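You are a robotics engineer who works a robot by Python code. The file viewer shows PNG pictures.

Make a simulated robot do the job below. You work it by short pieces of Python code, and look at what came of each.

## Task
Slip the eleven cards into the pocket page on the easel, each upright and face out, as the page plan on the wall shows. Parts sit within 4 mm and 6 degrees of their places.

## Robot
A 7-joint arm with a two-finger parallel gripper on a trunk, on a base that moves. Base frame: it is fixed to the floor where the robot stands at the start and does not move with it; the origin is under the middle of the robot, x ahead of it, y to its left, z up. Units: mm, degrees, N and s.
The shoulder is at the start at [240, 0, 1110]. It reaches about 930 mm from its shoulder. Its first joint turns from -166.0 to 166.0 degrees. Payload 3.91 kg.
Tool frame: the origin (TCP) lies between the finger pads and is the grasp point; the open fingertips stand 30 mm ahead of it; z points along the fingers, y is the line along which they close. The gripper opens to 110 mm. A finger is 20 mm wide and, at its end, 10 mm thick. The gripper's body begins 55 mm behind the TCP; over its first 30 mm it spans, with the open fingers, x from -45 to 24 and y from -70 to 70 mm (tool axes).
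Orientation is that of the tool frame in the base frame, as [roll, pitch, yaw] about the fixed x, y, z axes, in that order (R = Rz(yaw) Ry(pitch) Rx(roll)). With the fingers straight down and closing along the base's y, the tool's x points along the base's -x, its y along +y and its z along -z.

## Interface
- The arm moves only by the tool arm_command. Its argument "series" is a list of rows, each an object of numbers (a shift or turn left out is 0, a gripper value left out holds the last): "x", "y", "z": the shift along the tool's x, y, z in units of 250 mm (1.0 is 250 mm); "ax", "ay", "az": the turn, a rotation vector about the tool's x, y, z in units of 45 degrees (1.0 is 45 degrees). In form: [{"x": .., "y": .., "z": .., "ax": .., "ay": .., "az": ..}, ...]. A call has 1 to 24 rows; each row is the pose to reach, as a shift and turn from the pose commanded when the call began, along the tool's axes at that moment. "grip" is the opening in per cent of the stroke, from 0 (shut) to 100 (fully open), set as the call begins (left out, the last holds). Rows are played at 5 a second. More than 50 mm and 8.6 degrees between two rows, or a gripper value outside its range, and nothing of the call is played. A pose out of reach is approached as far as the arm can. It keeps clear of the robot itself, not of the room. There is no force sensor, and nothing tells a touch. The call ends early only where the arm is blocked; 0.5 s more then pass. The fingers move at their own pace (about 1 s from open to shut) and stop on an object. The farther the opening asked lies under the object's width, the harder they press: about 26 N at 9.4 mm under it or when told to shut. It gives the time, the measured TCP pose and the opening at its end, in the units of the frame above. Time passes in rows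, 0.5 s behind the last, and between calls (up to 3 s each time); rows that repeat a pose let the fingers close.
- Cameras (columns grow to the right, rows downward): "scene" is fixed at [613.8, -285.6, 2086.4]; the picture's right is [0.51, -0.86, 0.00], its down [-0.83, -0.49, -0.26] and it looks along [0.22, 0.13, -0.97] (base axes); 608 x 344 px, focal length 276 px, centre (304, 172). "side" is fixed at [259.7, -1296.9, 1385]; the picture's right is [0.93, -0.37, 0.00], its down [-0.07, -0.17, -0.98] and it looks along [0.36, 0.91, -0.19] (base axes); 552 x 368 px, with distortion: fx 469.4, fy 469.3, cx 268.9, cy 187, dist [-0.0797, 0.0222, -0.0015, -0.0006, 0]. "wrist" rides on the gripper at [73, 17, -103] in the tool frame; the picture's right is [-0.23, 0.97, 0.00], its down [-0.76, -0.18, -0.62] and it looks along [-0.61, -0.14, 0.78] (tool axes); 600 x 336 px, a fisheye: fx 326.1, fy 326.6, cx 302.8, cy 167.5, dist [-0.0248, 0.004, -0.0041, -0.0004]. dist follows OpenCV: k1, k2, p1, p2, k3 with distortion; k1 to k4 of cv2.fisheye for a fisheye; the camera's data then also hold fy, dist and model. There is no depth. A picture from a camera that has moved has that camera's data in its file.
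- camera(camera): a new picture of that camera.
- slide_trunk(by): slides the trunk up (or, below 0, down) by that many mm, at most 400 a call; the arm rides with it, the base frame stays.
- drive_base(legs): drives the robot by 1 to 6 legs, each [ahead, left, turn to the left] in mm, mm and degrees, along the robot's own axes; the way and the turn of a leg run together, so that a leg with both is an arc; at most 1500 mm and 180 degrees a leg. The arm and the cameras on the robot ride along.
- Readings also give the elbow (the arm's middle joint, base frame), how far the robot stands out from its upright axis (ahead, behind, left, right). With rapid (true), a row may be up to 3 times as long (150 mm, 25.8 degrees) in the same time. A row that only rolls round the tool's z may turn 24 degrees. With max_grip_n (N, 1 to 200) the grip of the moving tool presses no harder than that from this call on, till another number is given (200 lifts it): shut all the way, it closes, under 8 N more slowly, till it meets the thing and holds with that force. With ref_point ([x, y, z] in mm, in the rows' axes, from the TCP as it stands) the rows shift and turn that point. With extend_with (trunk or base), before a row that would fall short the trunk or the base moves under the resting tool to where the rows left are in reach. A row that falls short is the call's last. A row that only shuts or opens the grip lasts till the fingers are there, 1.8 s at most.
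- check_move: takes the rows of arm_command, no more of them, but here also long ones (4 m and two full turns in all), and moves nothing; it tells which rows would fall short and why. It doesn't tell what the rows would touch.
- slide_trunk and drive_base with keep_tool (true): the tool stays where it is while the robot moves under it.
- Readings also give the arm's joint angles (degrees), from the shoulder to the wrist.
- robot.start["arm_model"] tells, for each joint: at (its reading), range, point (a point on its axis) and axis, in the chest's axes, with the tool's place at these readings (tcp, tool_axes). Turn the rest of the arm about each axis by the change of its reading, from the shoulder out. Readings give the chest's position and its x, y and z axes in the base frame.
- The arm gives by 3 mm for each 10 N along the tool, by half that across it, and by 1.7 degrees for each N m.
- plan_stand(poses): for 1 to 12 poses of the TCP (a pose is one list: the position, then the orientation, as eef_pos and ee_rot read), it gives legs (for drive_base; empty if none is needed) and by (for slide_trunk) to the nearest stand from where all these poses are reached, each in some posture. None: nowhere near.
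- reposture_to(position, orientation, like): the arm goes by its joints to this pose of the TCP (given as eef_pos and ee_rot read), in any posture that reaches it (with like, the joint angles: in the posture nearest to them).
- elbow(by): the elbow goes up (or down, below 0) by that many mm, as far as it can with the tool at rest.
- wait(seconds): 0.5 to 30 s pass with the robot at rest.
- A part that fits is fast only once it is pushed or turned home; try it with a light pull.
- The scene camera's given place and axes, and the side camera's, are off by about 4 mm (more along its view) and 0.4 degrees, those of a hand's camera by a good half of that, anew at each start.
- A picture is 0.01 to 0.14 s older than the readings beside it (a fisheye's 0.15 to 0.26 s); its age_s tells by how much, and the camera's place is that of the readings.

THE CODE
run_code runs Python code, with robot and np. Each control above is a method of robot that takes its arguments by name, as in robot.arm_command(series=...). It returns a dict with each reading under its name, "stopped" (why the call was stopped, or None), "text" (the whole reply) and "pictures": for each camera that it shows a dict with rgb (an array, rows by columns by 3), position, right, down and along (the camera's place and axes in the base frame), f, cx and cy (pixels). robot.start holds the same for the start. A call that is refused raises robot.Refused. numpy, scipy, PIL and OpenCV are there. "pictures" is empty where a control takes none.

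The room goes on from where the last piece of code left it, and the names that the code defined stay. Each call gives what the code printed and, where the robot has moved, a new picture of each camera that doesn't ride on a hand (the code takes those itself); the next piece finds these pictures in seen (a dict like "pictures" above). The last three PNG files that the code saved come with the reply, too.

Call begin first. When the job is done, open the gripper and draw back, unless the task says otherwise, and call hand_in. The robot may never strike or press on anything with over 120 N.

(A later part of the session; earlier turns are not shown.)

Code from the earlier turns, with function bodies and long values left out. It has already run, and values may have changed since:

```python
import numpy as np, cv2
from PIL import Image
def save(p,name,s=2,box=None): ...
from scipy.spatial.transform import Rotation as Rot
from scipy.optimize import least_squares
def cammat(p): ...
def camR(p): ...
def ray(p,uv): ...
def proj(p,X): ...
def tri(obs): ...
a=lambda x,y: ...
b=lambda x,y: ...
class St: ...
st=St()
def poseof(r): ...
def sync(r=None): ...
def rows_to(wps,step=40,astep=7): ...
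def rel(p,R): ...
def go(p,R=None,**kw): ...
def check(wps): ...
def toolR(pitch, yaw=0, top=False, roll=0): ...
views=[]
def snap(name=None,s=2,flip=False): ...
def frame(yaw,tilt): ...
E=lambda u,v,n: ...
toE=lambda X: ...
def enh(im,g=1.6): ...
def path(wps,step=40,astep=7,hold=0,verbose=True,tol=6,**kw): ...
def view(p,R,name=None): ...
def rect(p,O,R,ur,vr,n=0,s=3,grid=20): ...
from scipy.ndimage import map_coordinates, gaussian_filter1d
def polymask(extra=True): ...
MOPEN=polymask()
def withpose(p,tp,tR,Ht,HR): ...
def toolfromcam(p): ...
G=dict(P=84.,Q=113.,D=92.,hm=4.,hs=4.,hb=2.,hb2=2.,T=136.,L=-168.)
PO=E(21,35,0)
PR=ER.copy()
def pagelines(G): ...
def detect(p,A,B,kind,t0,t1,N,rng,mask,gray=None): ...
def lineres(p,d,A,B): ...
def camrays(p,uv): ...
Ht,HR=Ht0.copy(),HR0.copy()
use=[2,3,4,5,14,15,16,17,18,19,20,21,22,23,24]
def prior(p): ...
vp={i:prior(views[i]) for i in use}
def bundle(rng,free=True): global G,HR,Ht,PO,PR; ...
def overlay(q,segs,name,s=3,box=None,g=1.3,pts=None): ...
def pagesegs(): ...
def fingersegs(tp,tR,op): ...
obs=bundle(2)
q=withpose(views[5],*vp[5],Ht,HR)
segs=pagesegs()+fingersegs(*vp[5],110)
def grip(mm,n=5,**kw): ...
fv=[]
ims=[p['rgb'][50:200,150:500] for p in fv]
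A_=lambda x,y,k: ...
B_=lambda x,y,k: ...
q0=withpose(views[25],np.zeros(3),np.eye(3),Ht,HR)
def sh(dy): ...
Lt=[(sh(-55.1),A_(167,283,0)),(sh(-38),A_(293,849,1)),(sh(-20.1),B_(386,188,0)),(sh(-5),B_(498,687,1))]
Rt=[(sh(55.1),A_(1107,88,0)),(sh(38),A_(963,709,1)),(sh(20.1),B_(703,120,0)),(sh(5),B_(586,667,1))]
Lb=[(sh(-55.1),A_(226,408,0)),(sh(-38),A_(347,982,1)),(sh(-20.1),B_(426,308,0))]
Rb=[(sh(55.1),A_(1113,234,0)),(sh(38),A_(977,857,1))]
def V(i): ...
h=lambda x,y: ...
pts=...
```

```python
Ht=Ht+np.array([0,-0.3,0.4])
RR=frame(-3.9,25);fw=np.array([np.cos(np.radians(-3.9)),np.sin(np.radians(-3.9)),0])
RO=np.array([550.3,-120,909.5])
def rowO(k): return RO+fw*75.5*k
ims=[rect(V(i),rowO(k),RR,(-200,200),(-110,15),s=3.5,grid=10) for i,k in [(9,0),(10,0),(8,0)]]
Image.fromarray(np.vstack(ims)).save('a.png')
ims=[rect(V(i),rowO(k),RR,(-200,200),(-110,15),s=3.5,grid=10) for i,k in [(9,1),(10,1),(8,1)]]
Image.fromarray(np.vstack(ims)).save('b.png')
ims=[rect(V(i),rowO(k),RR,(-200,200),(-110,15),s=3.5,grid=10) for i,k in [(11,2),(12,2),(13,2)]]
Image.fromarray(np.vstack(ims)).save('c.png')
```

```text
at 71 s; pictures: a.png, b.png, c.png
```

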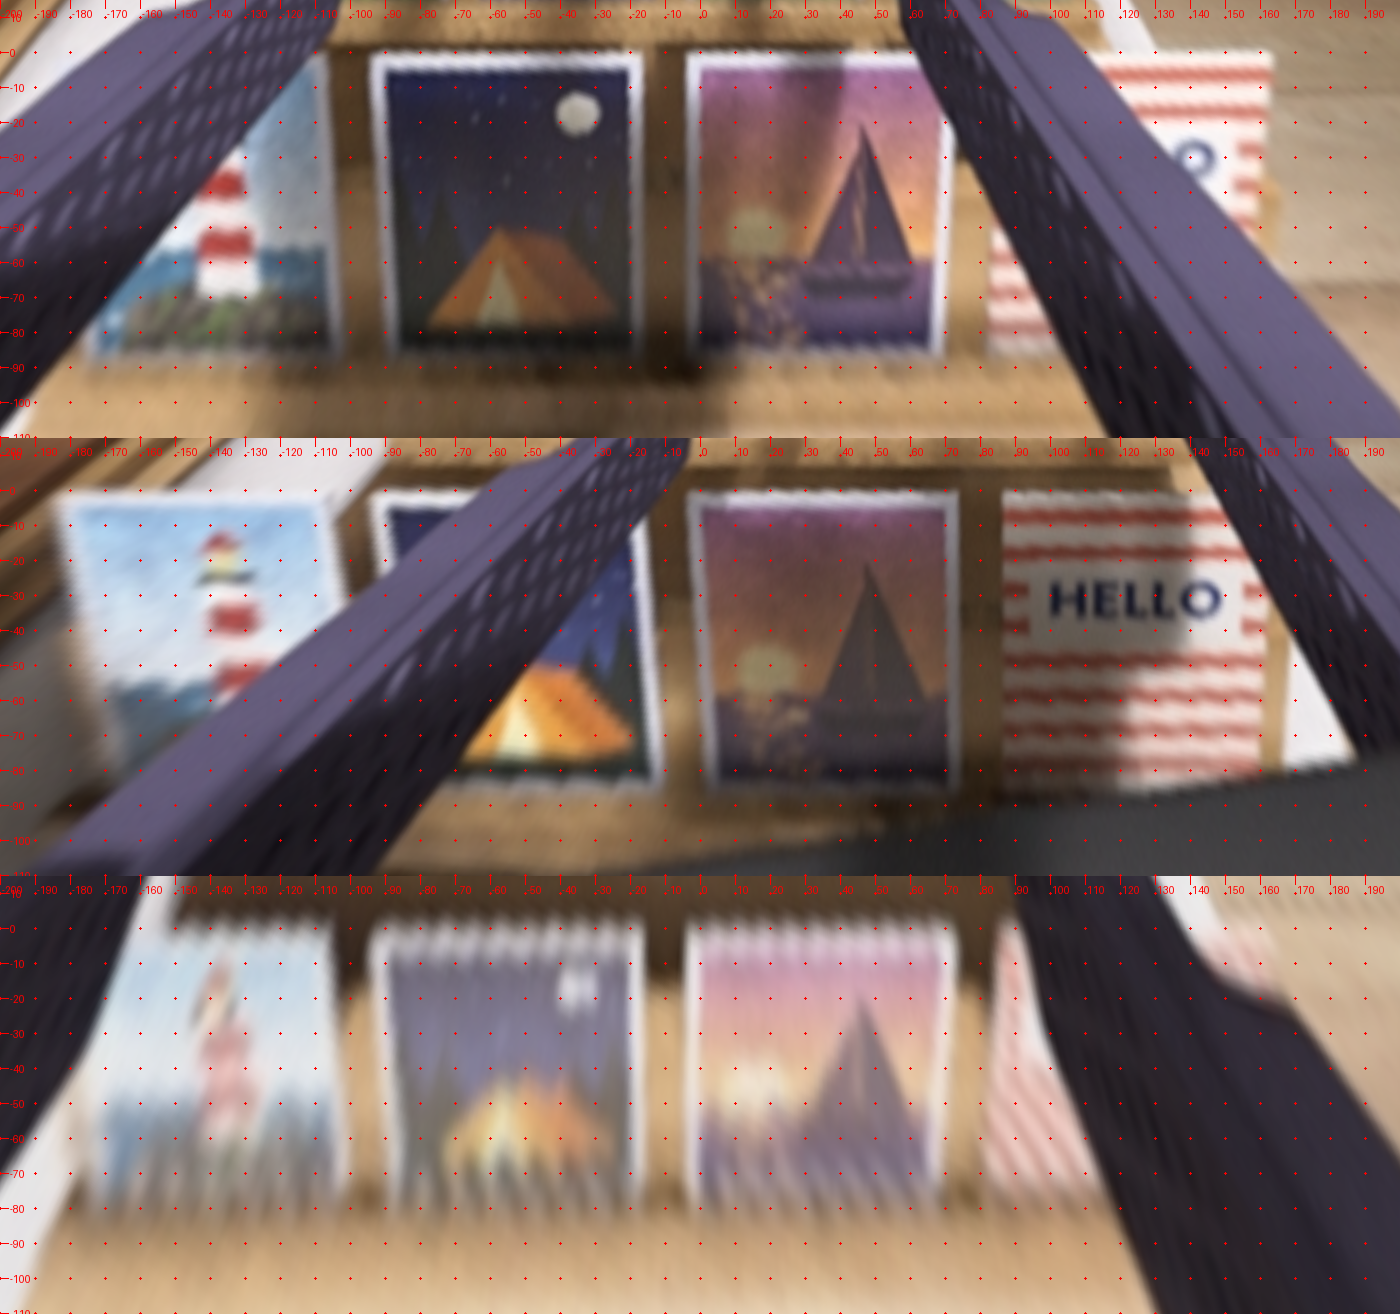

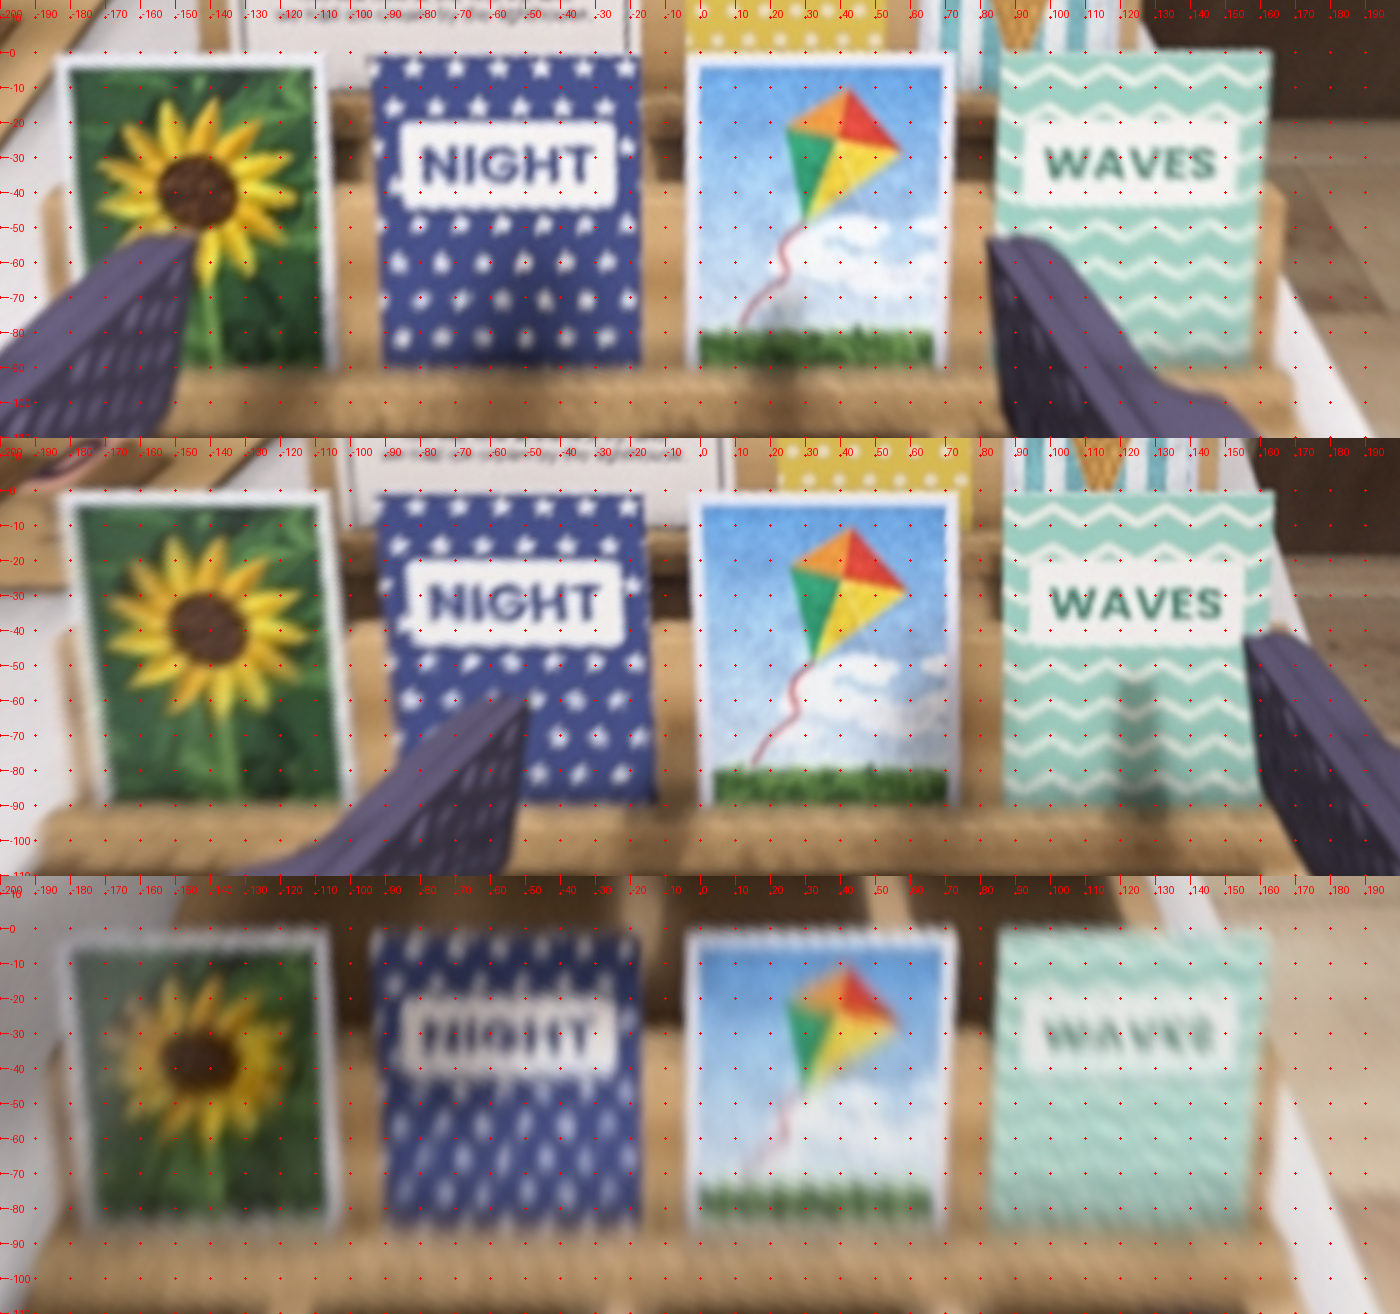

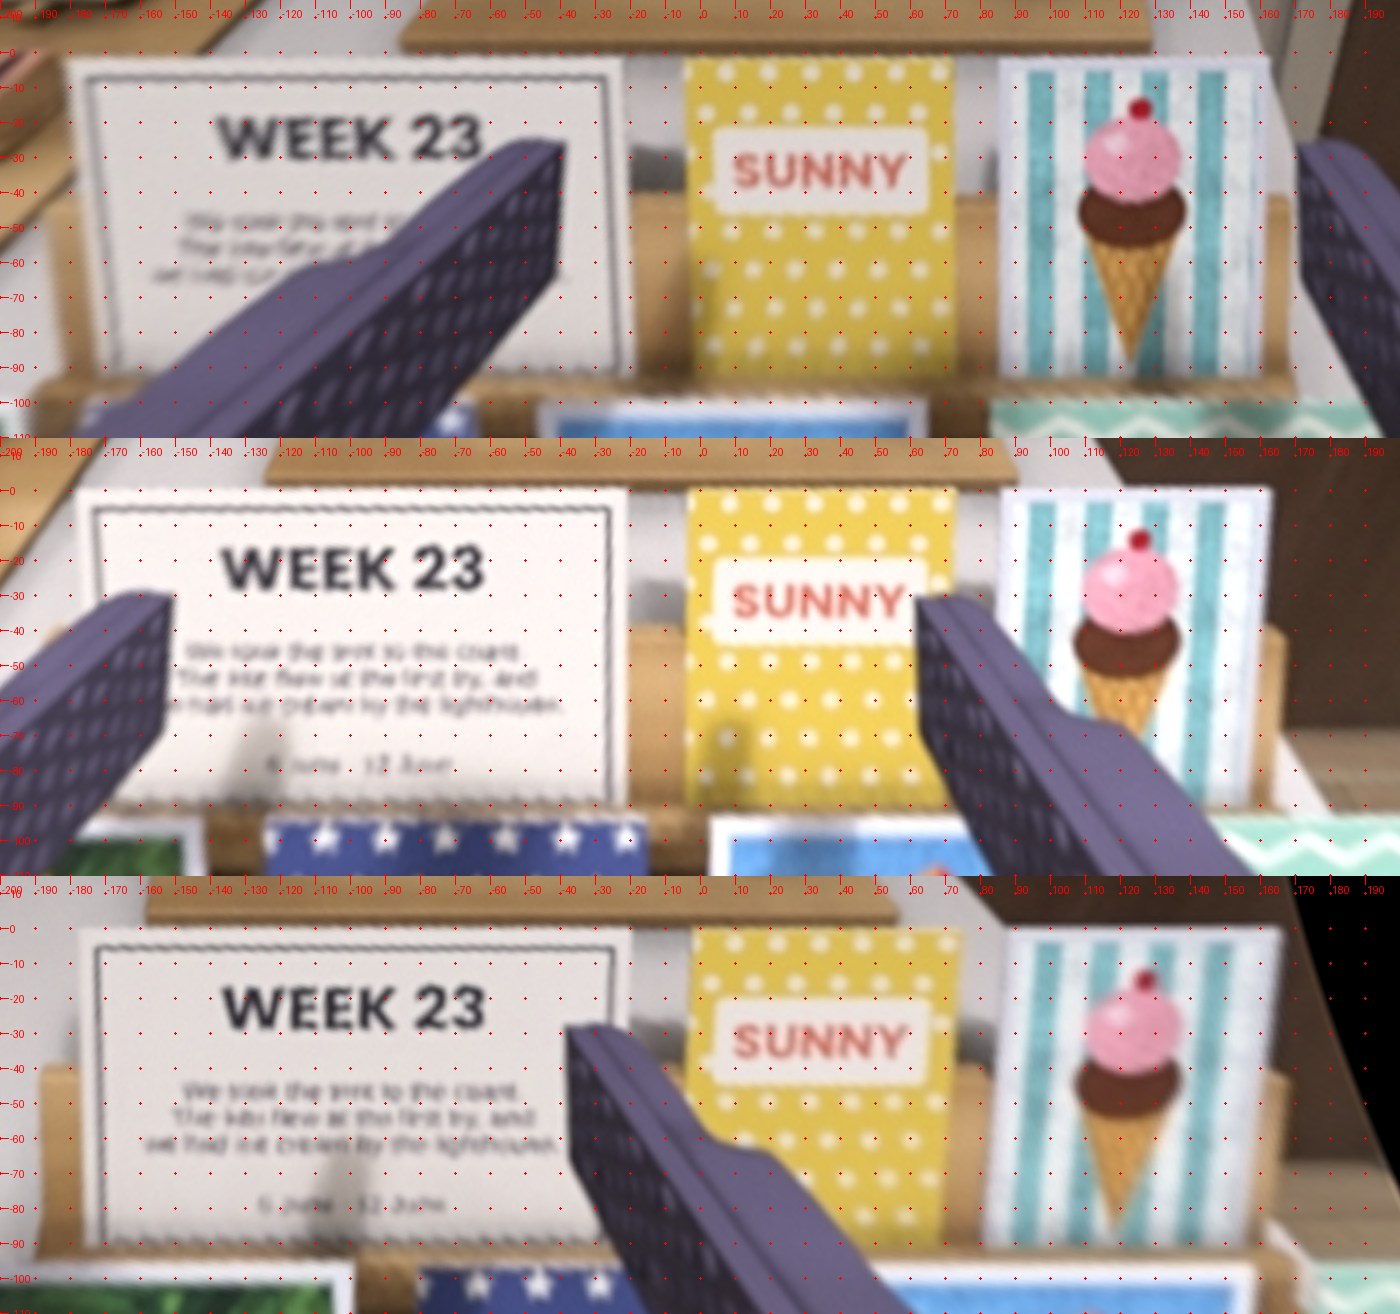

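```python
def cdetect(p,A,B,t0,t1,N,rng,mask,th=8,sig=3):
    img=p['rgb'].astype(float);out=[]
    for t in np.linspace(t0,t1,N):
        X=A+(B-A)*t
        if (X-p['position'])@p['along']<10: continue
        c=proj(p,X);d=proj(p,X+(B-A)*.01)-c;d/=np.linalg.norm(d);nn=np.array([-d[1],d[0]])
        s=np.arange(-rng-3,rng+3.01,.25)
        pts=c+s[:,None,None]*nn+np.arange(-2,2.1,1)[None,:,None]*d
        if pts.min()<0 or pts[...,0].max()>599 or pts[...,1].max()>335: continue
        if mask is not None and not mask[pts[...,1].astype(int),pts[...,0].astype(int)].all(): continue
        f=np.sqrt(sum(gaussian_filter1d(map_coordinates(img[...,k],[pts[...,1],pts[...,0]],order=1).mean(1),sig,order=1,mode='nearest')**2 for k in range(3)))*4
        pk=[i for i in range(12,len(f)-12) if f[i]>th and f[i]>=f[i-1] and f[i]>f[i+1]]
        if not pk: continue
        i=min(pk,key=lambda i:abs(s[i]))
        den=f[i-1]-2*f[i]+f[i+1]; o=s[i]+.25*(.5*(f[i-1]-f[i+1])/den if den else 0)
        out.append(c+o*nn)
    return out
names=[['light','tent','sail','hello'],['sunf','night','kite','waves'],['week','sunny','ice']]
cu={'light':-144.5,'tent':-55,'sail':35,'hello':124.7,'sunf':-144.5,'night':-55,'kite':35,'waves':124.7,'week':-99,'sunny':35,'ice':124.7}
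crow={n:k for k,r_ in enumerate(names) for n in r_}
K=dict(x=550.3,z=909.5,yaw=-3.9,tilt=20.,dr=75.5,W=76.2,WW=156.5,**cu)
def cardframe(n,K):
    R=frame(K['yaw'],K['tilt']);f=np.array([np.cos(np.radians(K['yaw'])),np.sin(np.radians(K['yaw'])),0])
    return np.array([K['x'],-120,K['z']])+f*K['dr']*crow[n]+R[:,0]*K[n],R
def cardlines(K,which=None):
    L=[]
    for n in (which or cu):
        O,R=cardframe(n,K);w=K['WW' if n=='week' else 'W']/2
        L+=[(O+R@[-w,0,0],O+R@[w,0,0]),(O+R@[-w,0,0],O+R@[-w,-85,0]),(O+R@[w,0,0],O+R@[w,-85,0])]
    return L
ruse=[6,8,9,10,11,12,13]
for i in ruse: vp[i]=prior(views[i])
def rbundle(rng):
    global K
    obs={};Ls=cardlines(K)
    for i in ruse:
        q=V(i);ids=[];uv=[]
        for li,(A,B) in enumerate(Ls):
            o=cdetect(q,A,B,.08,.92,10,rng,MOPEN);uv+=o;ids+=[li]*len(o)
        obs[i]=(np.array(ids),camrays(q,uv),np.array(uv))
    keys=list(K);pri={i:prior(views[i]) for i in ruse};o=len(keys)
    def unpack(x): return {k:K[k]+x[j] for j,k in enumerate(keys)},{i:(pri[i][0]+x[o+6*j:o+6*j+3],Rot.from_rotvec(x[o+6*j+3:o+6*j+6]/57.3).as_matrix()@pri[i][1]) for j,i in enumerate(ruse)}
    def f(x,split=False):
        k,v=unpack(x);L=np.array(cardlines(k));R=[]
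        for i in ruse:
            q=withpose(views[i],*v[i],Ht,HR);ids,c,_=obs[i];R.append(lineres(q,c@camR(q),L[ids,0],L[ids,1]))
        if split: return R
        R=np.concatenate(R)/.4; R=np.sign(R)*np.sqrt(2*np.log1p(R**2/2))
        return np.r_[R,(x[o:].reshape(-1,6)/[.6,.6,.6,.1,.1,.1]).ravel()]
    s=least_squares(f,np.zeros(o+6*len(ruse)),max_nfev=30);RRs=f(s.x,True)
    K,v=unpack(s.x);vp.update(v)
    print([(i,len(r),round(float(np.median(abs(r)))*1.48,2)) for i,r in zip(ruse,RRs)]);print({k:round(float(x),2) for k,x in K.items()})
    return obs
o_=rbundle(3);o_=rbundle(2);o_=rbundle(1.5)
for i in ruse: print(i,vp[i][0]-prior(views[i])[0])
overlay(V(9),cardlines(K),'a.png',2.5,(0,0,600,250),g=1,pts=o_[9][2]);overlay(V(11),cardlines(K),'b.png',2.5,(0,0,600,250),g=1,pts=o_[11][2])
```

```text
[(6, 80, 0.18), (8, 222, 0.29), (9, 214, 0.27), (10, 235, 0.31), (11, 150, 0.24), (12, 137, 0.27), (13, 140, 0.22)]
{'x': 549.92, 'z': 911.29, 'yaw': -3.89, 'tilt': 20.23, 'dr': 75.01, 'W': 76.76, 'WW': 153.75, 'light': -144.2, 'tent': -54.71, 'sail': 34.56, 'hello': 124.04, 'sunf': -143.74, 'night': -54.69, 'kite': 34.56, 'waves': 123.91, 'week': -97.82, 'sunny': 34.48, 'ice': 123.93}
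[(6, 80, 0.16), (8, 219, 0.37), (9, 210, 0.21), (10, 231, 0.28), (11, 152, 0.2), (12, 137, 0.21), (13, 140, 0.21)]
{'x': 550.01, 'z': 911.14, 'yaw': -3.88, 'tilt': 20.19, 'dr': 75.11, 'W': 77.01, 'WW': 153.21, 'light': -144.14, 'tent': -54.76, 'sail': 34.76, 'hello': 124.49, 'sunf': -143.99, 'night': -54.64, 'kite': 34.81, 'waves': 124.35, 'week': -97.36, 'sunny': 34.75, 'ice': 124.35}
[(6, 81, 0.18), (8, 217, 0.38), (9, 213, 0.22), (10, 228, 0.28), (11, 148, 0.2), (12, 136, 0.2), (13, 140, 0.2)]
{'x': 550.01, 'z': 911.16, 'yaw': -3.87, 'tilt': 20.15, 'dr': 75.11, 'W': 77.03, 'WW': 153.22, 'light': -144.15, 'tent': -54.75, 'sail': 34.79, 'hello': 124.54, 'sunf': -144.03, 'night': -54.63, 'kite': 34.84, 'waves': 124.4, 'week': -97.34, 'sunny': 34.79, 'ice': 124.41}
6 [0.5 0.2 0. ]
8 [-0.6 -0.2 -0.4]
9 [ 0.  -0.1 -0.2]
10 [0.1 0.5 0.3]
11 [ 0.9 -0.6  0.7]
12 [-0.8 -0.2  0. ]
13 [-0.1  0.5 -0.4]
at 71 s; pictures: a.png, b.png
```

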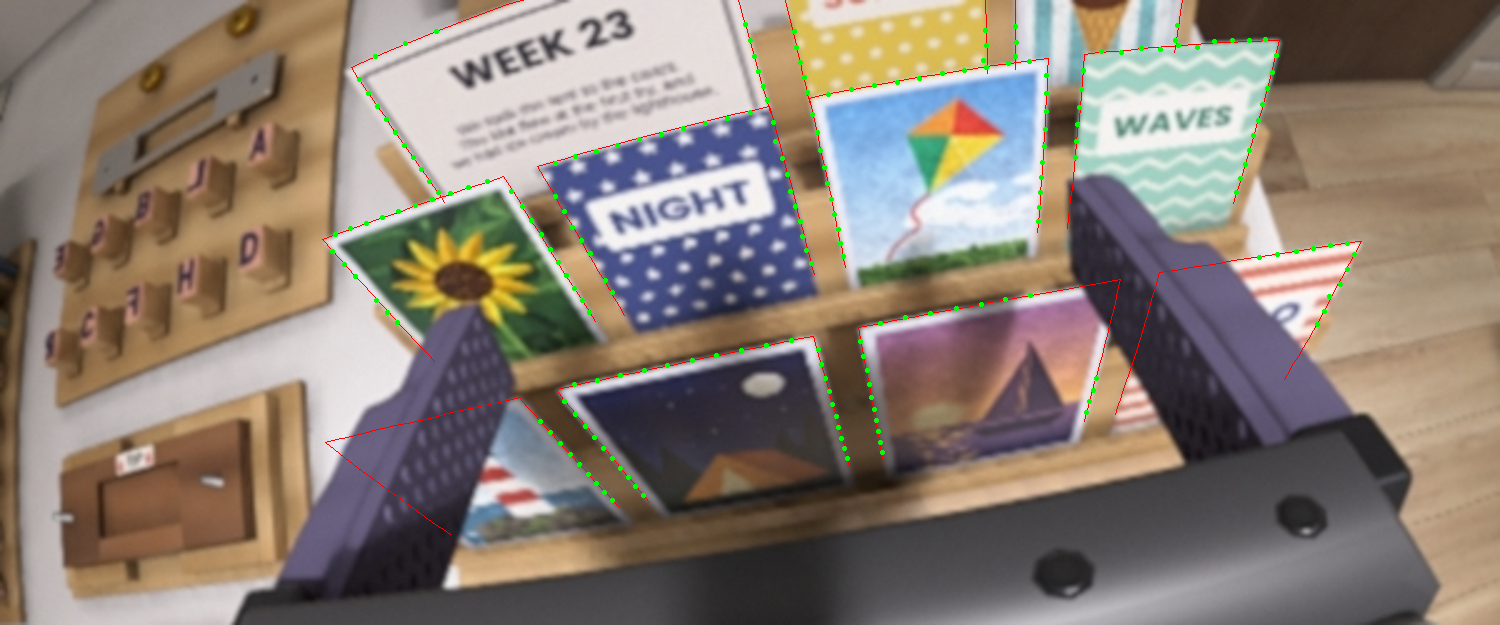

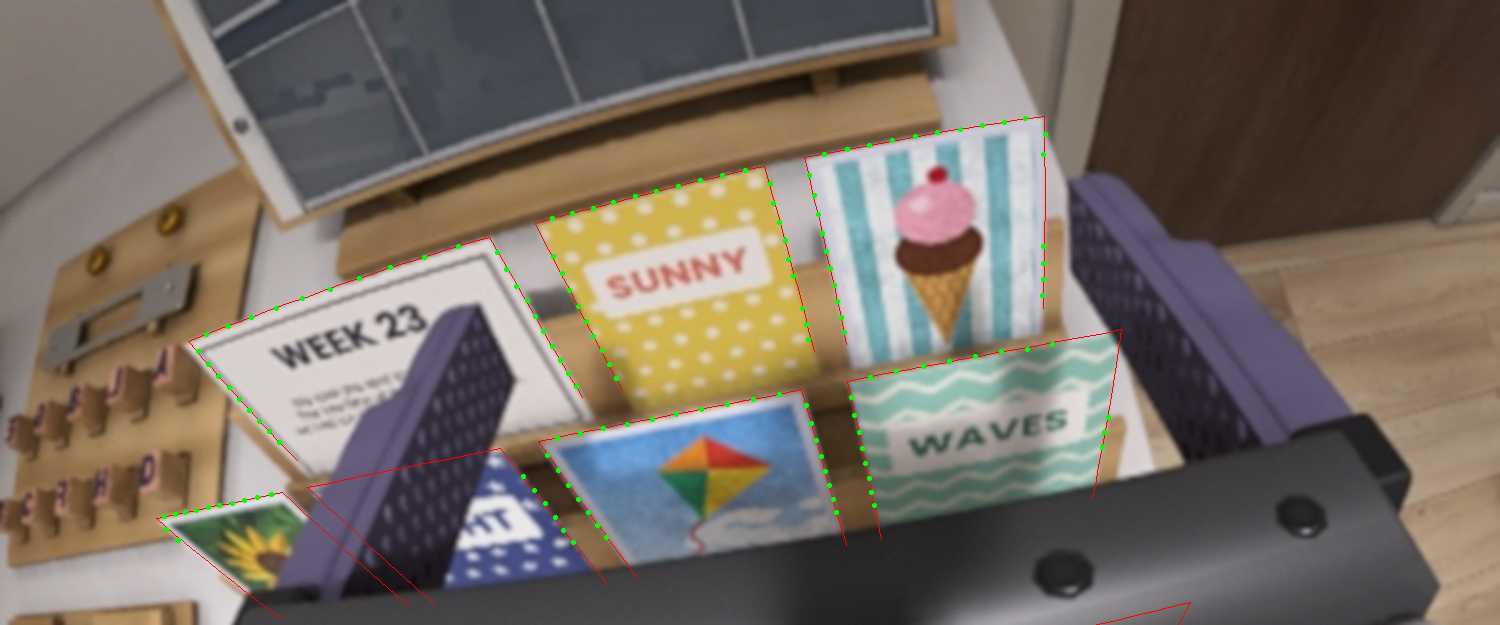

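```python
CW,CH=76.2,101.6
MBODY=polymask(False)
def hullmask(m,q,pts,dil=0):
    uv=proj(q,pts); k=np.zeros_like(m); cv2.fillConvexPoly(k,cv2.convexHull(np.round(uv).astype(np.int32)),1)
    if dil: k=cv2.dilate(k,np.ones((2*dil+1,2*dil+1),np.uint8))
    m[k>0]=0
def fmask(op):
    m=MBODY.copy();q=withpose(views[0],np.zeros(3),np.eye(3),Ht,HR)
    for sg in (-1,1):
        for z0,z1,w in ((8,30,10.5),(-20,12,16),(-50,-15,19)):
            hullmask(m,q,[[x,sg*(op/2+y),z] for x in (-10.3,10.3) for y in (0,w) for z in (z0,z1)],2)
    return m
def toolon(R,phi):
    u,v,n=R.T;s,c=np.sin(np.radians(phi)),np.cos(np.radians(phi));z=-n*c-v*s
    return np.c_[np.cross(u,z),u,z]
PHI=17.
def grasp_pose(n,d=6.5,vtop=-10,phi=None):
    O,R=cardframe(n,K);T=toolon(R,PHI if phi is None else phi)
    return O+R@[0,vtop,-d]-T@[10,0,30],T
def locate(p,lines,detf,rngs=(4,2.5,1.5),ps=(1.,.15)):
    tp0,tR0=prior(p);x=np.zeros(6)
    un=lambda x:(tp0+x[:3],Rot.from_rotvec(x[3:]/57.3).as_matrix()@tR0)
    L=np.array([[l[0],l[1]] for l in lines])
    for rng in rngs:
        q=withpose(p,*un(x),Ht,HR);ids=[];uv=[]
        for li,l in enumerate(lines):
            o=detf(q,l,rng);uv+=o;ids+=[li]*len(o)
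        ids=np.array(ids);c=camrays(q,uv)
        def f(x,raw=False):
            q=withpose(p,*un(x),Ht,HR);R=lineres(q,c@camR(q),L[ids,0],L[ids,1])
            if raw: return R
            R=R/.4;return np.r_[np.sign(R)*np.sqrt(2*np.log1p(R**2/2)),x[:3]/ps[0],x[3:]/ps[1]]
        s=least_squares(f,x);x=s.x
    print('  locate n=%d rms=%.2f shift'%(len(ids),np.median(abs(f(x,True)))*1.48),x[:3],np.round(x[3:],2).tolist())
    return (*un(x),np.array(uv))
left=set(cu)
def locate_rack(p,n,name=None):
    m=fmask(p['open']);Ls=cardlines(K,[k for k in left if crow[k]>=crow[n] and crow[k]<=crow[n]+1])
    tp,tR,uv=locate(p,Ls,lambda q,l,rng:cdetect(q,l[0],l[1],.05,.95,12,rng,m),rngs=(3,2,1.5))
    if name: overlay(withpose(p,tp,tR,Ht,HR),Ls+fingersegs(tp,tR,p['open']),name,3,(100,0,560,250),g=1,pts=uv)
    return tp,tR
n='waves';gp,gR=grasp_pose(n);O,R=cardframe(n,K)
q=withpose(views[0],gp,gR,Ht,HR);uv=proj(q,[O+R@[-38,-CH,0],O+R@[38,-CH,0]]);print(uv,[MBODY[int(b),int(a)] for a,b in uv])
path([([740,-60,1220],toolR(25,-4,True)),(gp+R@[0,70,30],gR)],grip=79.5/1.1,verbose=False)
go(gp+R@[0,0,14],gR,step=20,hold=3)
p=snap();tp,tR=locate_rack(p,n,'a.png');print('true-cmd in card axes',(tp-st.p)@R,np.round(Rot.from_matrix(tR@st.R.T).as_rotvec(degrees=True)@R,2).tolist())
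```

```text
[[278.9 210.3]
 [391.9 190.7]] [np.uint8(1), np.uint8(1)]
at [ 575.4 -247.1  914. ] err [-0.8 -0.6 -0.5] rot err [-0.18, -0.04, -0.17] open 79.8 J [-24.5, 83.8, 106.1, 123.8, 156.6, 89.7, -102.3] t 75.6
view 30
  locate n=175 rms=0.44 shift [-0.4 -1.3  0.3] [0.16, 0.12, 0.09]
true-cmd in card axes [ 2.1 -0.9  0.8] [-0.12, -0.1, -0.04]
at 76 s; pictures: scene, side, a.png
```

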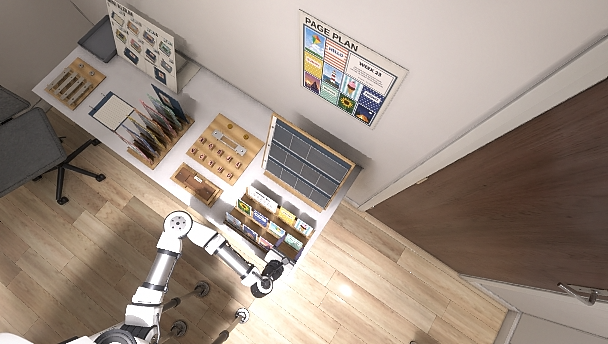

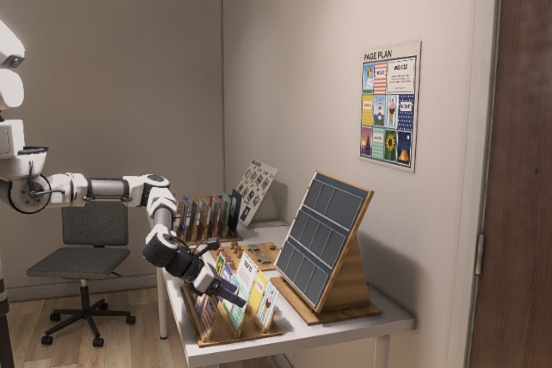

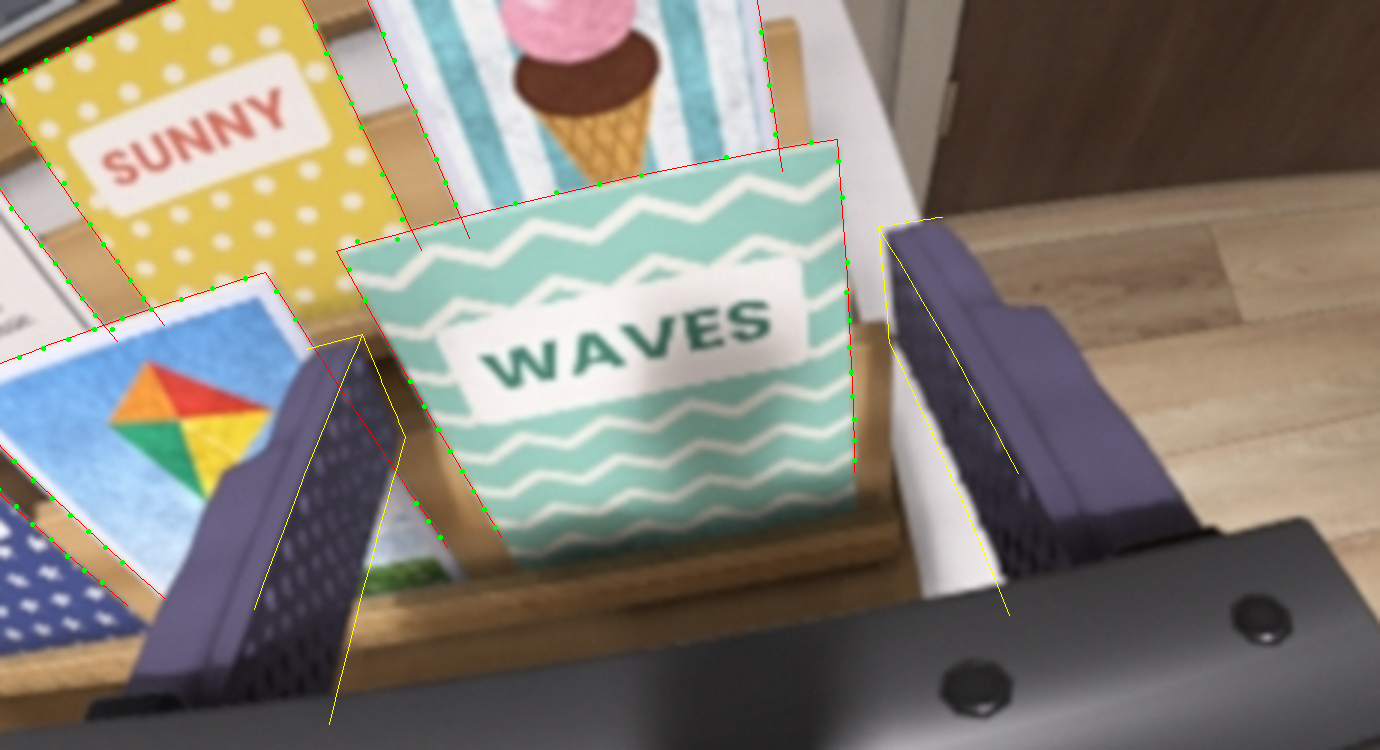

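```python
K['W']=76.7;K['WW']=152.9
off=tp-st.p
go(gp+R@[0,0,12]-off,gR,hold=3)
p=snap();tp,tR=locate_rack(p,n,'a.png');print('true-goal',(tp-gp)@R,'true-cmd',(tp-st.p)@R,np.round(Rot.from_matrix(tR@st.R.T).as_rotvec(degrees=True)@R,2).tolist())
st.last=robot.wait(seconds=1)
p=snap();tp,tR=locate_rack(p,n,'a.png');print('true-goal',(tp-gp)@R,'true-cmd',(tp-st.p)@R,np.round(Rot.from_matrix(tR@st.R.T).as_rotvec(degrees=True)@R,2).tolist())
print(st.last['text'])
```

```text
at [ 579.3 -245.6  913.2] err [-0.  -1.  -1.2] rot err [-0.12, -0.04, -0.09] open 79.8 J [-24.8, 83.9, 106.1, 123.6, 156.6, 89.3, -102.0] t 76.5
view 31
  locate n=177 rms=0.40 shift [-0.2 -0.6 -0.3] [0.22, 0.15, 0.09]
true-goal [-0.1  0.  11.6] true-cmd [ 2.  -0.9  0.4] [-0.09, -0.02, -0.06]
view 32
  locate n=176 rms=0.40 shift [-0.1 -0.5 -0.3] [0.26, 0.18, 0.06]
true-goal [-0.1 -0.  11.6] true-cmd [ 2.1 -1.   0.4] [-0.12, -0.03, -0.1]
clock: 77.5
eef_pos: [579.2, -245.7, 913.2]
ee_rot: [179.8, -52.9, -3.8]
opening: 79.8
joint angles: [-24.8, 83.9, 106.1, 123.6, 156.6, 89.3, -102.0]
elbow: [447.3, 121.2, 1108.9]
trunk travel left (down, up): [-672.0, 10.0]
robot x, y, heading: [-127.9, 1.4, -0.2]
stands out: [741.0, 340.0, 340.0, 340.0]
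chest position: [9.9, 0.5, 1156.5]
chest axes: [[1.0, 0.0011, 0.0], [-0.0011, 1.0, 0.0], [0.0, 0.0, 1.0]]
at 78 s; pictures: scene, side, a.png
```

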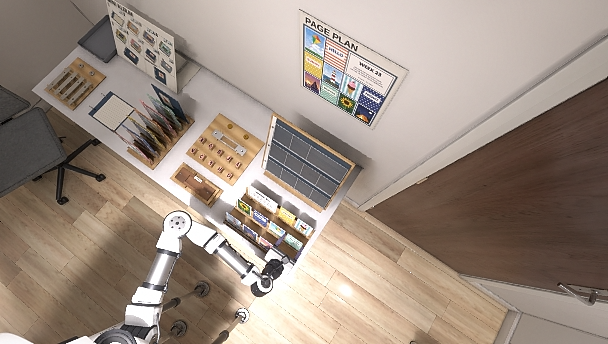

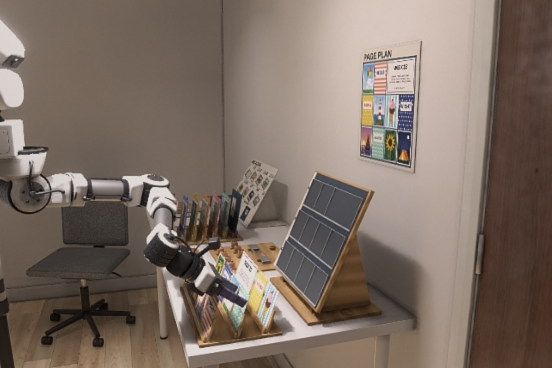

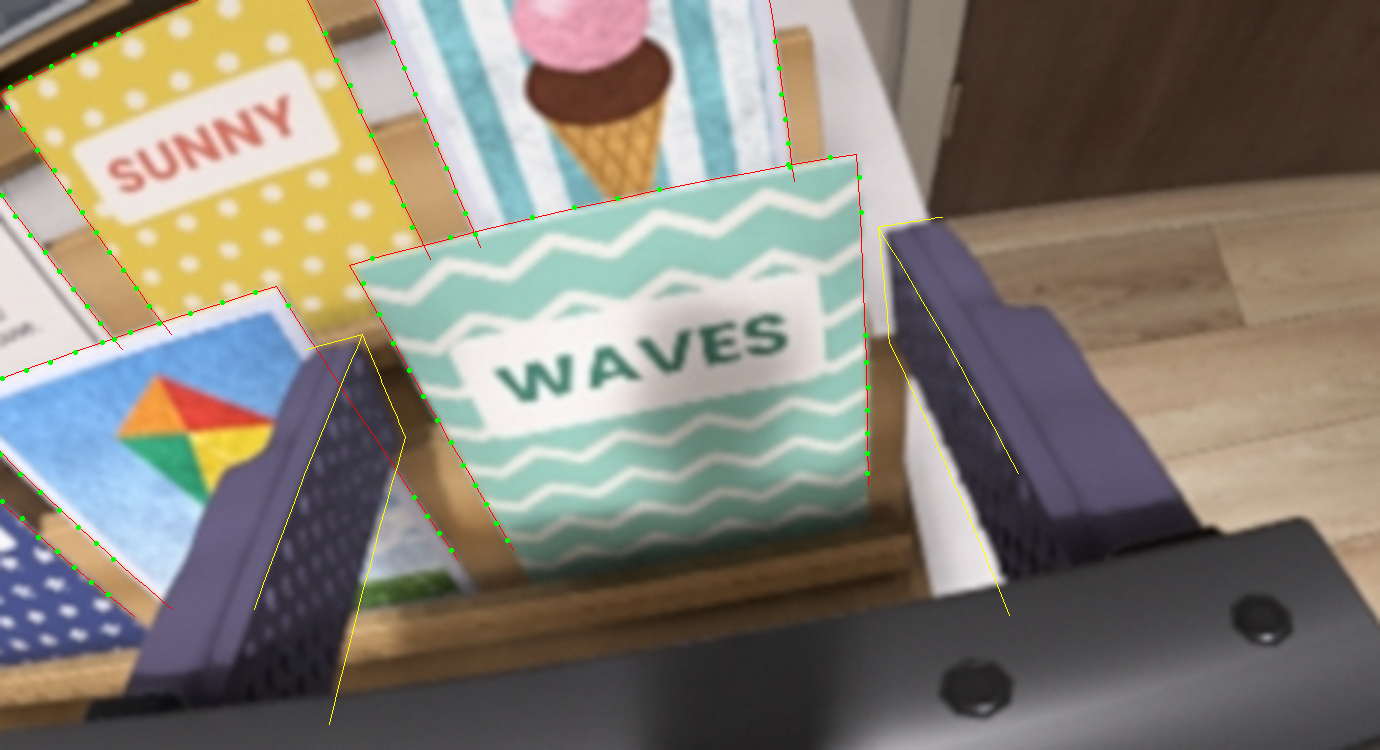

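```python
off=tp-st.p
go(gp-off,gR,step=4,hold=2)
p=snap();tp,tR=locate_rack(p,n,'a.png');print('true-goal',(tp-gp)@R)
```

```text
at [ 588.8 -244.8  910.4] err [-1.4  0.5 -0. ] rot err [-0.12, -0.04, -0.09] open 79.8 J [-24.9, 83.7, 106.2, 121.6, 156.7, 87.5, -101.2] t 78.6
view 33
  locate n=159 rms=0.43 shift [ 0.6 -1.3 -0.9] [0.13, -0.23, 0.21]
true-goal [-0.5  0.2 -0.9]
at 79 s; pictures: scene, side, a.png
```

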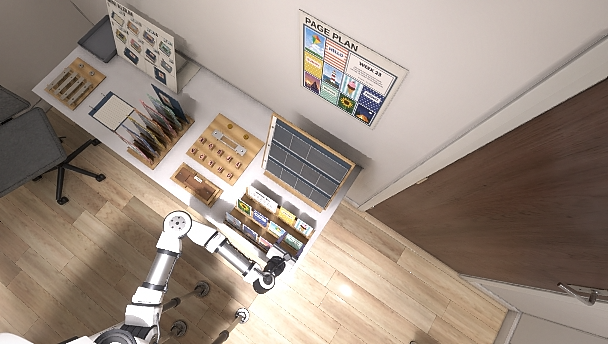

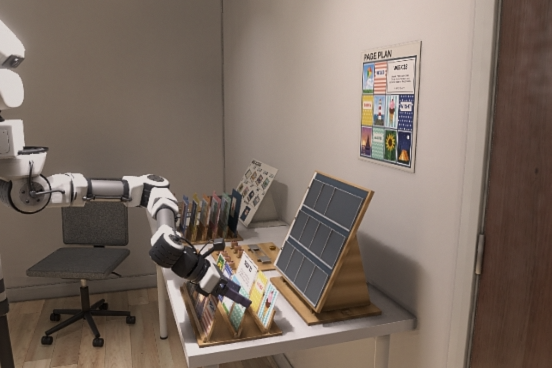

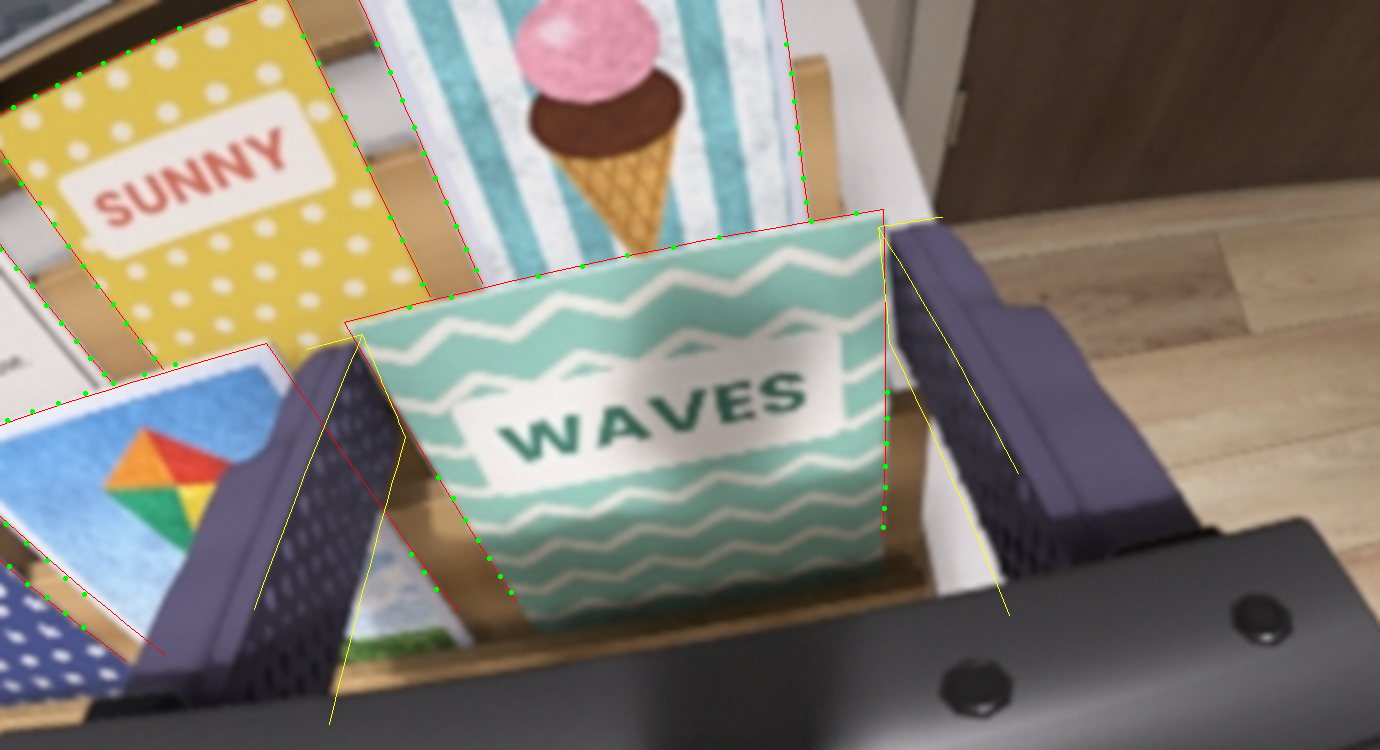

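```python
r=grip(0,n=10,max_grip_n=4)
p1=snap()
go(st.p+R@[0,25,1],step=6,hold=2)
p2=snap()
save(np.vstack([p1['rgb'][30:250,120:520],p2['rgb'][30:250,120:520]]),'a.png',3)
```

```text
opening 75.8 None
view 34
at [ 597.7 -245.2  934.6] err [-0.1  0.7  0.4] rot err [-0.18, -0.04, -0.17] open 75.8 J [-25.1, 85.4, 103.9, 121.4, 154.1, 87.2, -99.8] t 83.1
view 35
at 83 s; pictures: scene, side, a.png
```

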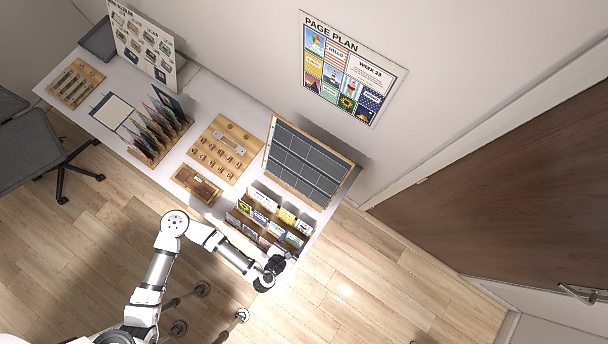

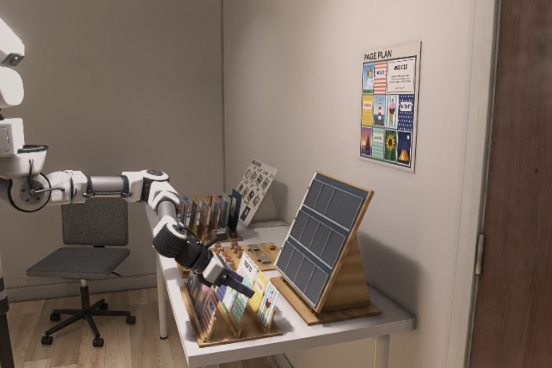

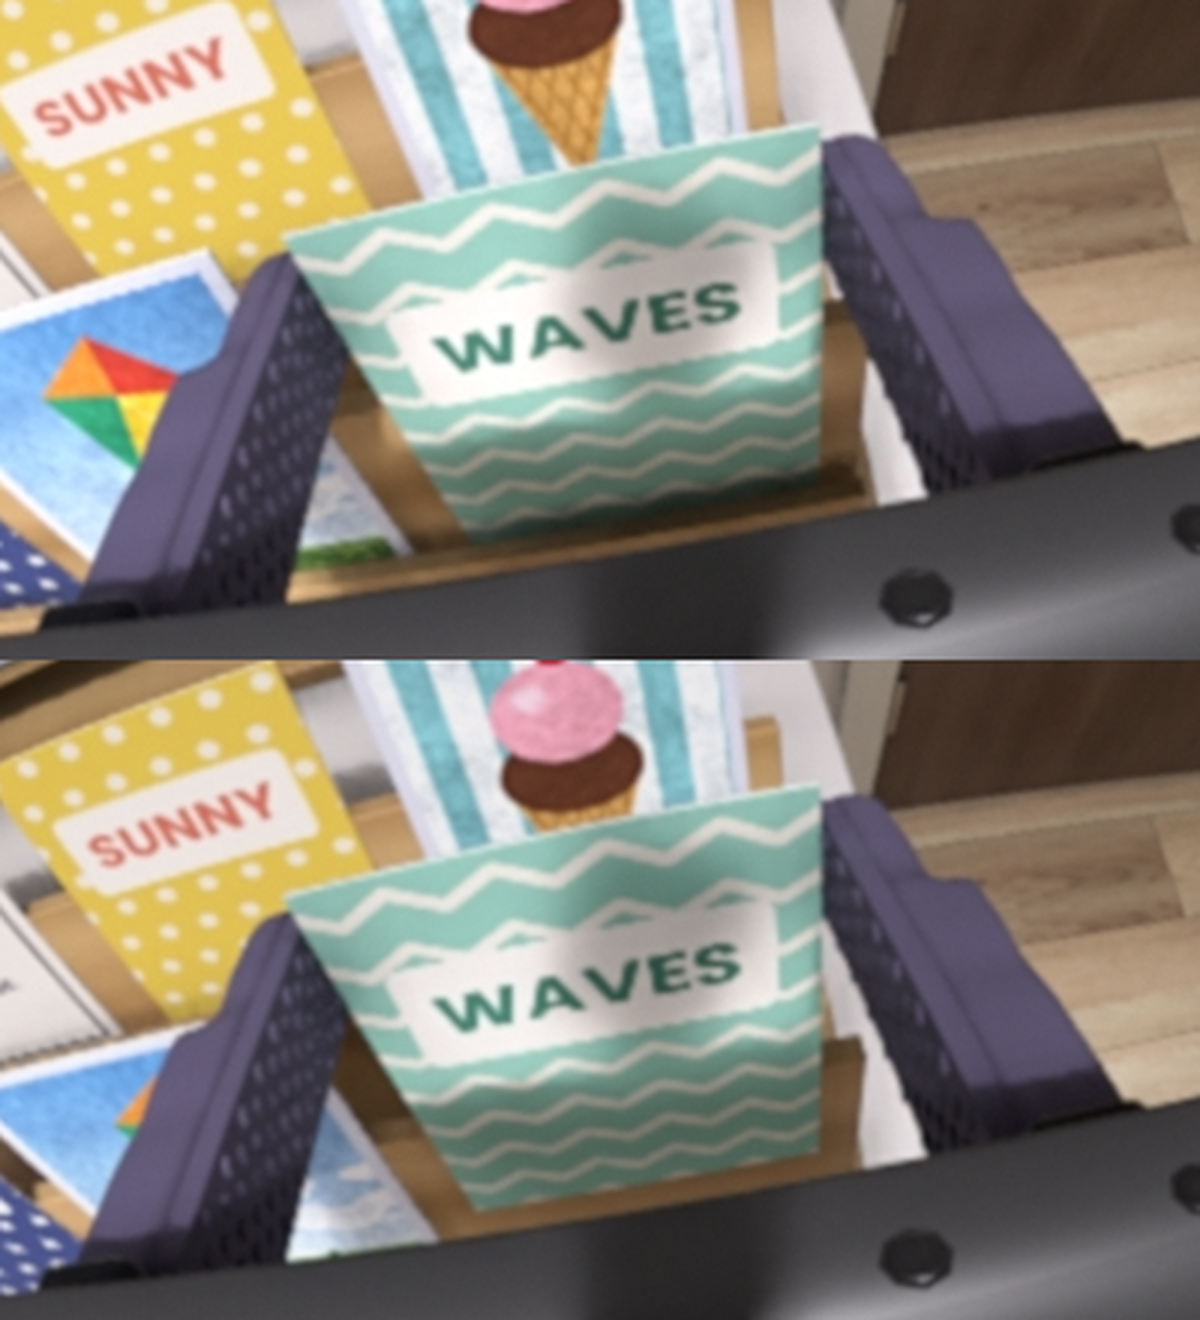

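```python
left.discard('waves')
class Hd: pass
hd=Hd()
def set_held(n,tp,tR):
    O,R=cardframe(n,K); hd.n=n; hd.w=152.4 if n=='week' else CW
    hd.B=tR.T@(O+R@[0,-CH,0]-tp); hd.R=tR.T@R; hd.B0,hd.R0=hd.B.copy(),hd.R.copy()
set_held('waves',tp,tR); hd.B[1]=0; hd.B0[1]=0
def cardedges(B,Rc,w,h=CH):
    c=[B+Rc@x for x in ([-w/2,0,0],[w/2,0,0],[w/2,h,0],[-w/2,h,0])]
    return [(c[0],c[1]),(c[1],c[2]),(c[2],c[3]),(c[3],c[0])]
def fitcard(p,ps=(1.5,.7,1.5),pr=(2.,.5,1.),rngs=(4,2.5,1.5),bias=.25,mask=None):
    q=withpose(p,np.zeros(3),np.eye(3),Ht,HR);m=MBODY if mask is None else mask
    ctr=np.array([0,82,0.])
    def un(x):
        Rc=hd.R@Rot.from_rotvec(x[3:]/57.3).as_matrix(); return hd.B+hd.R@ctr+x[:3]-Rc@ctr,Rc
    ed=lambda x:(lambda B,Rc:cardedges(B-Rc[:,1]*bias,Rc,hd.w+2*bias,CH+2*bias))(*un(x))
    x=np.zeros(6)
    for rng in rngs:
        ids=[];uv=[]
        for li,(A,B) in enumerate(ed(x)):
            o=cdetect(q,A,B,.05,.95,16,rng,m);uv+=o;ids+=[li]*len(o)
        ids=np.array(ids);c=camrays(q,uv)@camR(q)
        def f(x,raw=False):
            L=np.array(ed(x));R=lineres(q,c,L[ids,0],L[ids,1])
            if raw: return R
            R=R/.4;return np.r_[np.sign(R)*np.sqrt(2*np.log1p(R**2/2)),x[:3]/ps,x[3:]/pr]
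        x=least_squares(f,x).x
    B,Rc=un(x)
    print('  card n=%s rms=%.2f dx'%(np.bincount(ids,minlength=4).tolist(),np.median(abs(f(x,True)))*1.48),np.round(x,2).tolist())
    return B,Rc,np.array(uv)
plan={'kite':(1,-1.5),'hello':(1,-.5),'week':(1,1.),'sunny':(0,-1.5),'light':(0,-.5),'ice':(0,.5),'night':(0,1.5),'sail':(-1,-1.5),'waves':(-1,-.5),'sunf':(-1,.5),'tent':(-1,1.5)}
placed=set()
def mouth(n): j,k=plan[n]; return np.array([k*G['P'],j*G['Q'],0.])
def place_pose(uvn,alpha,n=None):
    Rc=PR@Rot.from_euler('x',alpha,degrees=True).as_matrix();B=PO+PR@(mouth(n or hd.n)+uvn)
    T=Rc@hd.R.T; return B-T@hd.B,T
def locate_page(p,held=True,extra=(),rngs=(3.5,2.5,1.5),ps=(1.,.15)):
    m=fmask(p['open']);q=withpose(p,np.zeros(3),np.eye(3),Ht,HR)
    if held: hullmask(m,q,[e[0] for e in cardedges(hd.B,hd.R,hd.w)],3)
    q=withpose(p,*prior(p),Ht,HR)
    for n in list(placed)+list(extra):
        w=(152.4 if n=='week' else CW)/2+3
        for v0 in range(-92,8,20):
          for u0 in np.linspace(-w,w,5)[:-1]:
            P_=np.array([PO+PR@(mouth(n)+[a,b,3]) for a in (u0,u0+w/2) for b in (v0,v0+24)])
            if ((P_-q['position'])@q['along']).min()>10: hullmask(m,q,P_,0)
    Ls=[(PO+PR@l[1],PO+PR@l[2],l[0],l[3],l[4],l[5]*2) for l in pagelines(G)]
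    gray=p['rgb'].astype(float).mean(2)
    return locate(p,Ls,lambda q,l,rng:detect(q,l[0],l[1],l[2],l[3],l[4],l[5],rng,m,gray),rngs=rngs,ps=ps)
def report(p,name=None,upd=True,**kw):
    B,Rc,uv1=fitcard(p,**kw)
    if upd: hd.B,hd.R=B,Rc
    tp,tR,uv=locate_page(p)
    b=(tp+tR@B-PO)@PR-mouth(hd.n);e=Rot.from_matrix(PR.T@tR@Rc).as_rotvec(degrees=True)
    tips=[(tp+tR@[x,y,30]-PO)@PR-mouth(hd.n) for x in (10,-10) for y in (-43,43)]
    print('  card bottom uvn',np.round(b,2).tolist(),'rot',np.round(e,2).tolist(),'tip n',[round(float(t[2]),1) for t in tips],'v',round(float(tips[0][1]),1),'true-cmd',(tp-st.p)@PR)
    if name: overlay(withpose(p,tp,tR,Ht,HR),[(a,b_,'cyan') for a,b_ in cardedges(tp+tR@B,tR@Rc,hd.w)],name,2.5,(0,0,600,250),g=1.2,pts=np.r_[uv,uv1])
    return tp,tR,b,e
ALPHA=8.
P1,T1=place_pose([0,8,14],ALPHA)
up=st.p+R@[0,95,5]
print(up,P1)
path([(up,st.R),(P1+PR@[0,25,45],T1)],step=25,verbose=False)
go(P1,T1,step=12,hold=3)
p=snap();tp,tR,b,e=report(p,'a.png')
```

```text
[ 625.8 -247.8 1025.1] [ 839.4  -90.1 1040.9]
at [ 838.7  -91.5 1040.9] err [-0.7 -1.4  0. ] rot err [-0.18, 0.22, -0.3] open 75.8 J [-35.9, 89.7, 90.9, 88.2, 138.7, 55.7, -64.5] t 88.2
view 36
  card n=[0, 13, 16, 13] rms=0.13 dx [-0.09, -0.21, -0.27, -0.08, 0.27, -0.1]
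  locate n=101 rms=0.23 shift [-0.2 -0.3  0.4] [0.15, -0.15, 0.12]
  card bottom uvn [2.14, 8.44, 14.46] rot [7.89, 0.14, -0.07] tip n [19.4, 19.6, 22.5, 22.6] v 100.5 true-cmd [2.4 0.5 0. ]
at 88 s; pictures: scene, side, a.png
```

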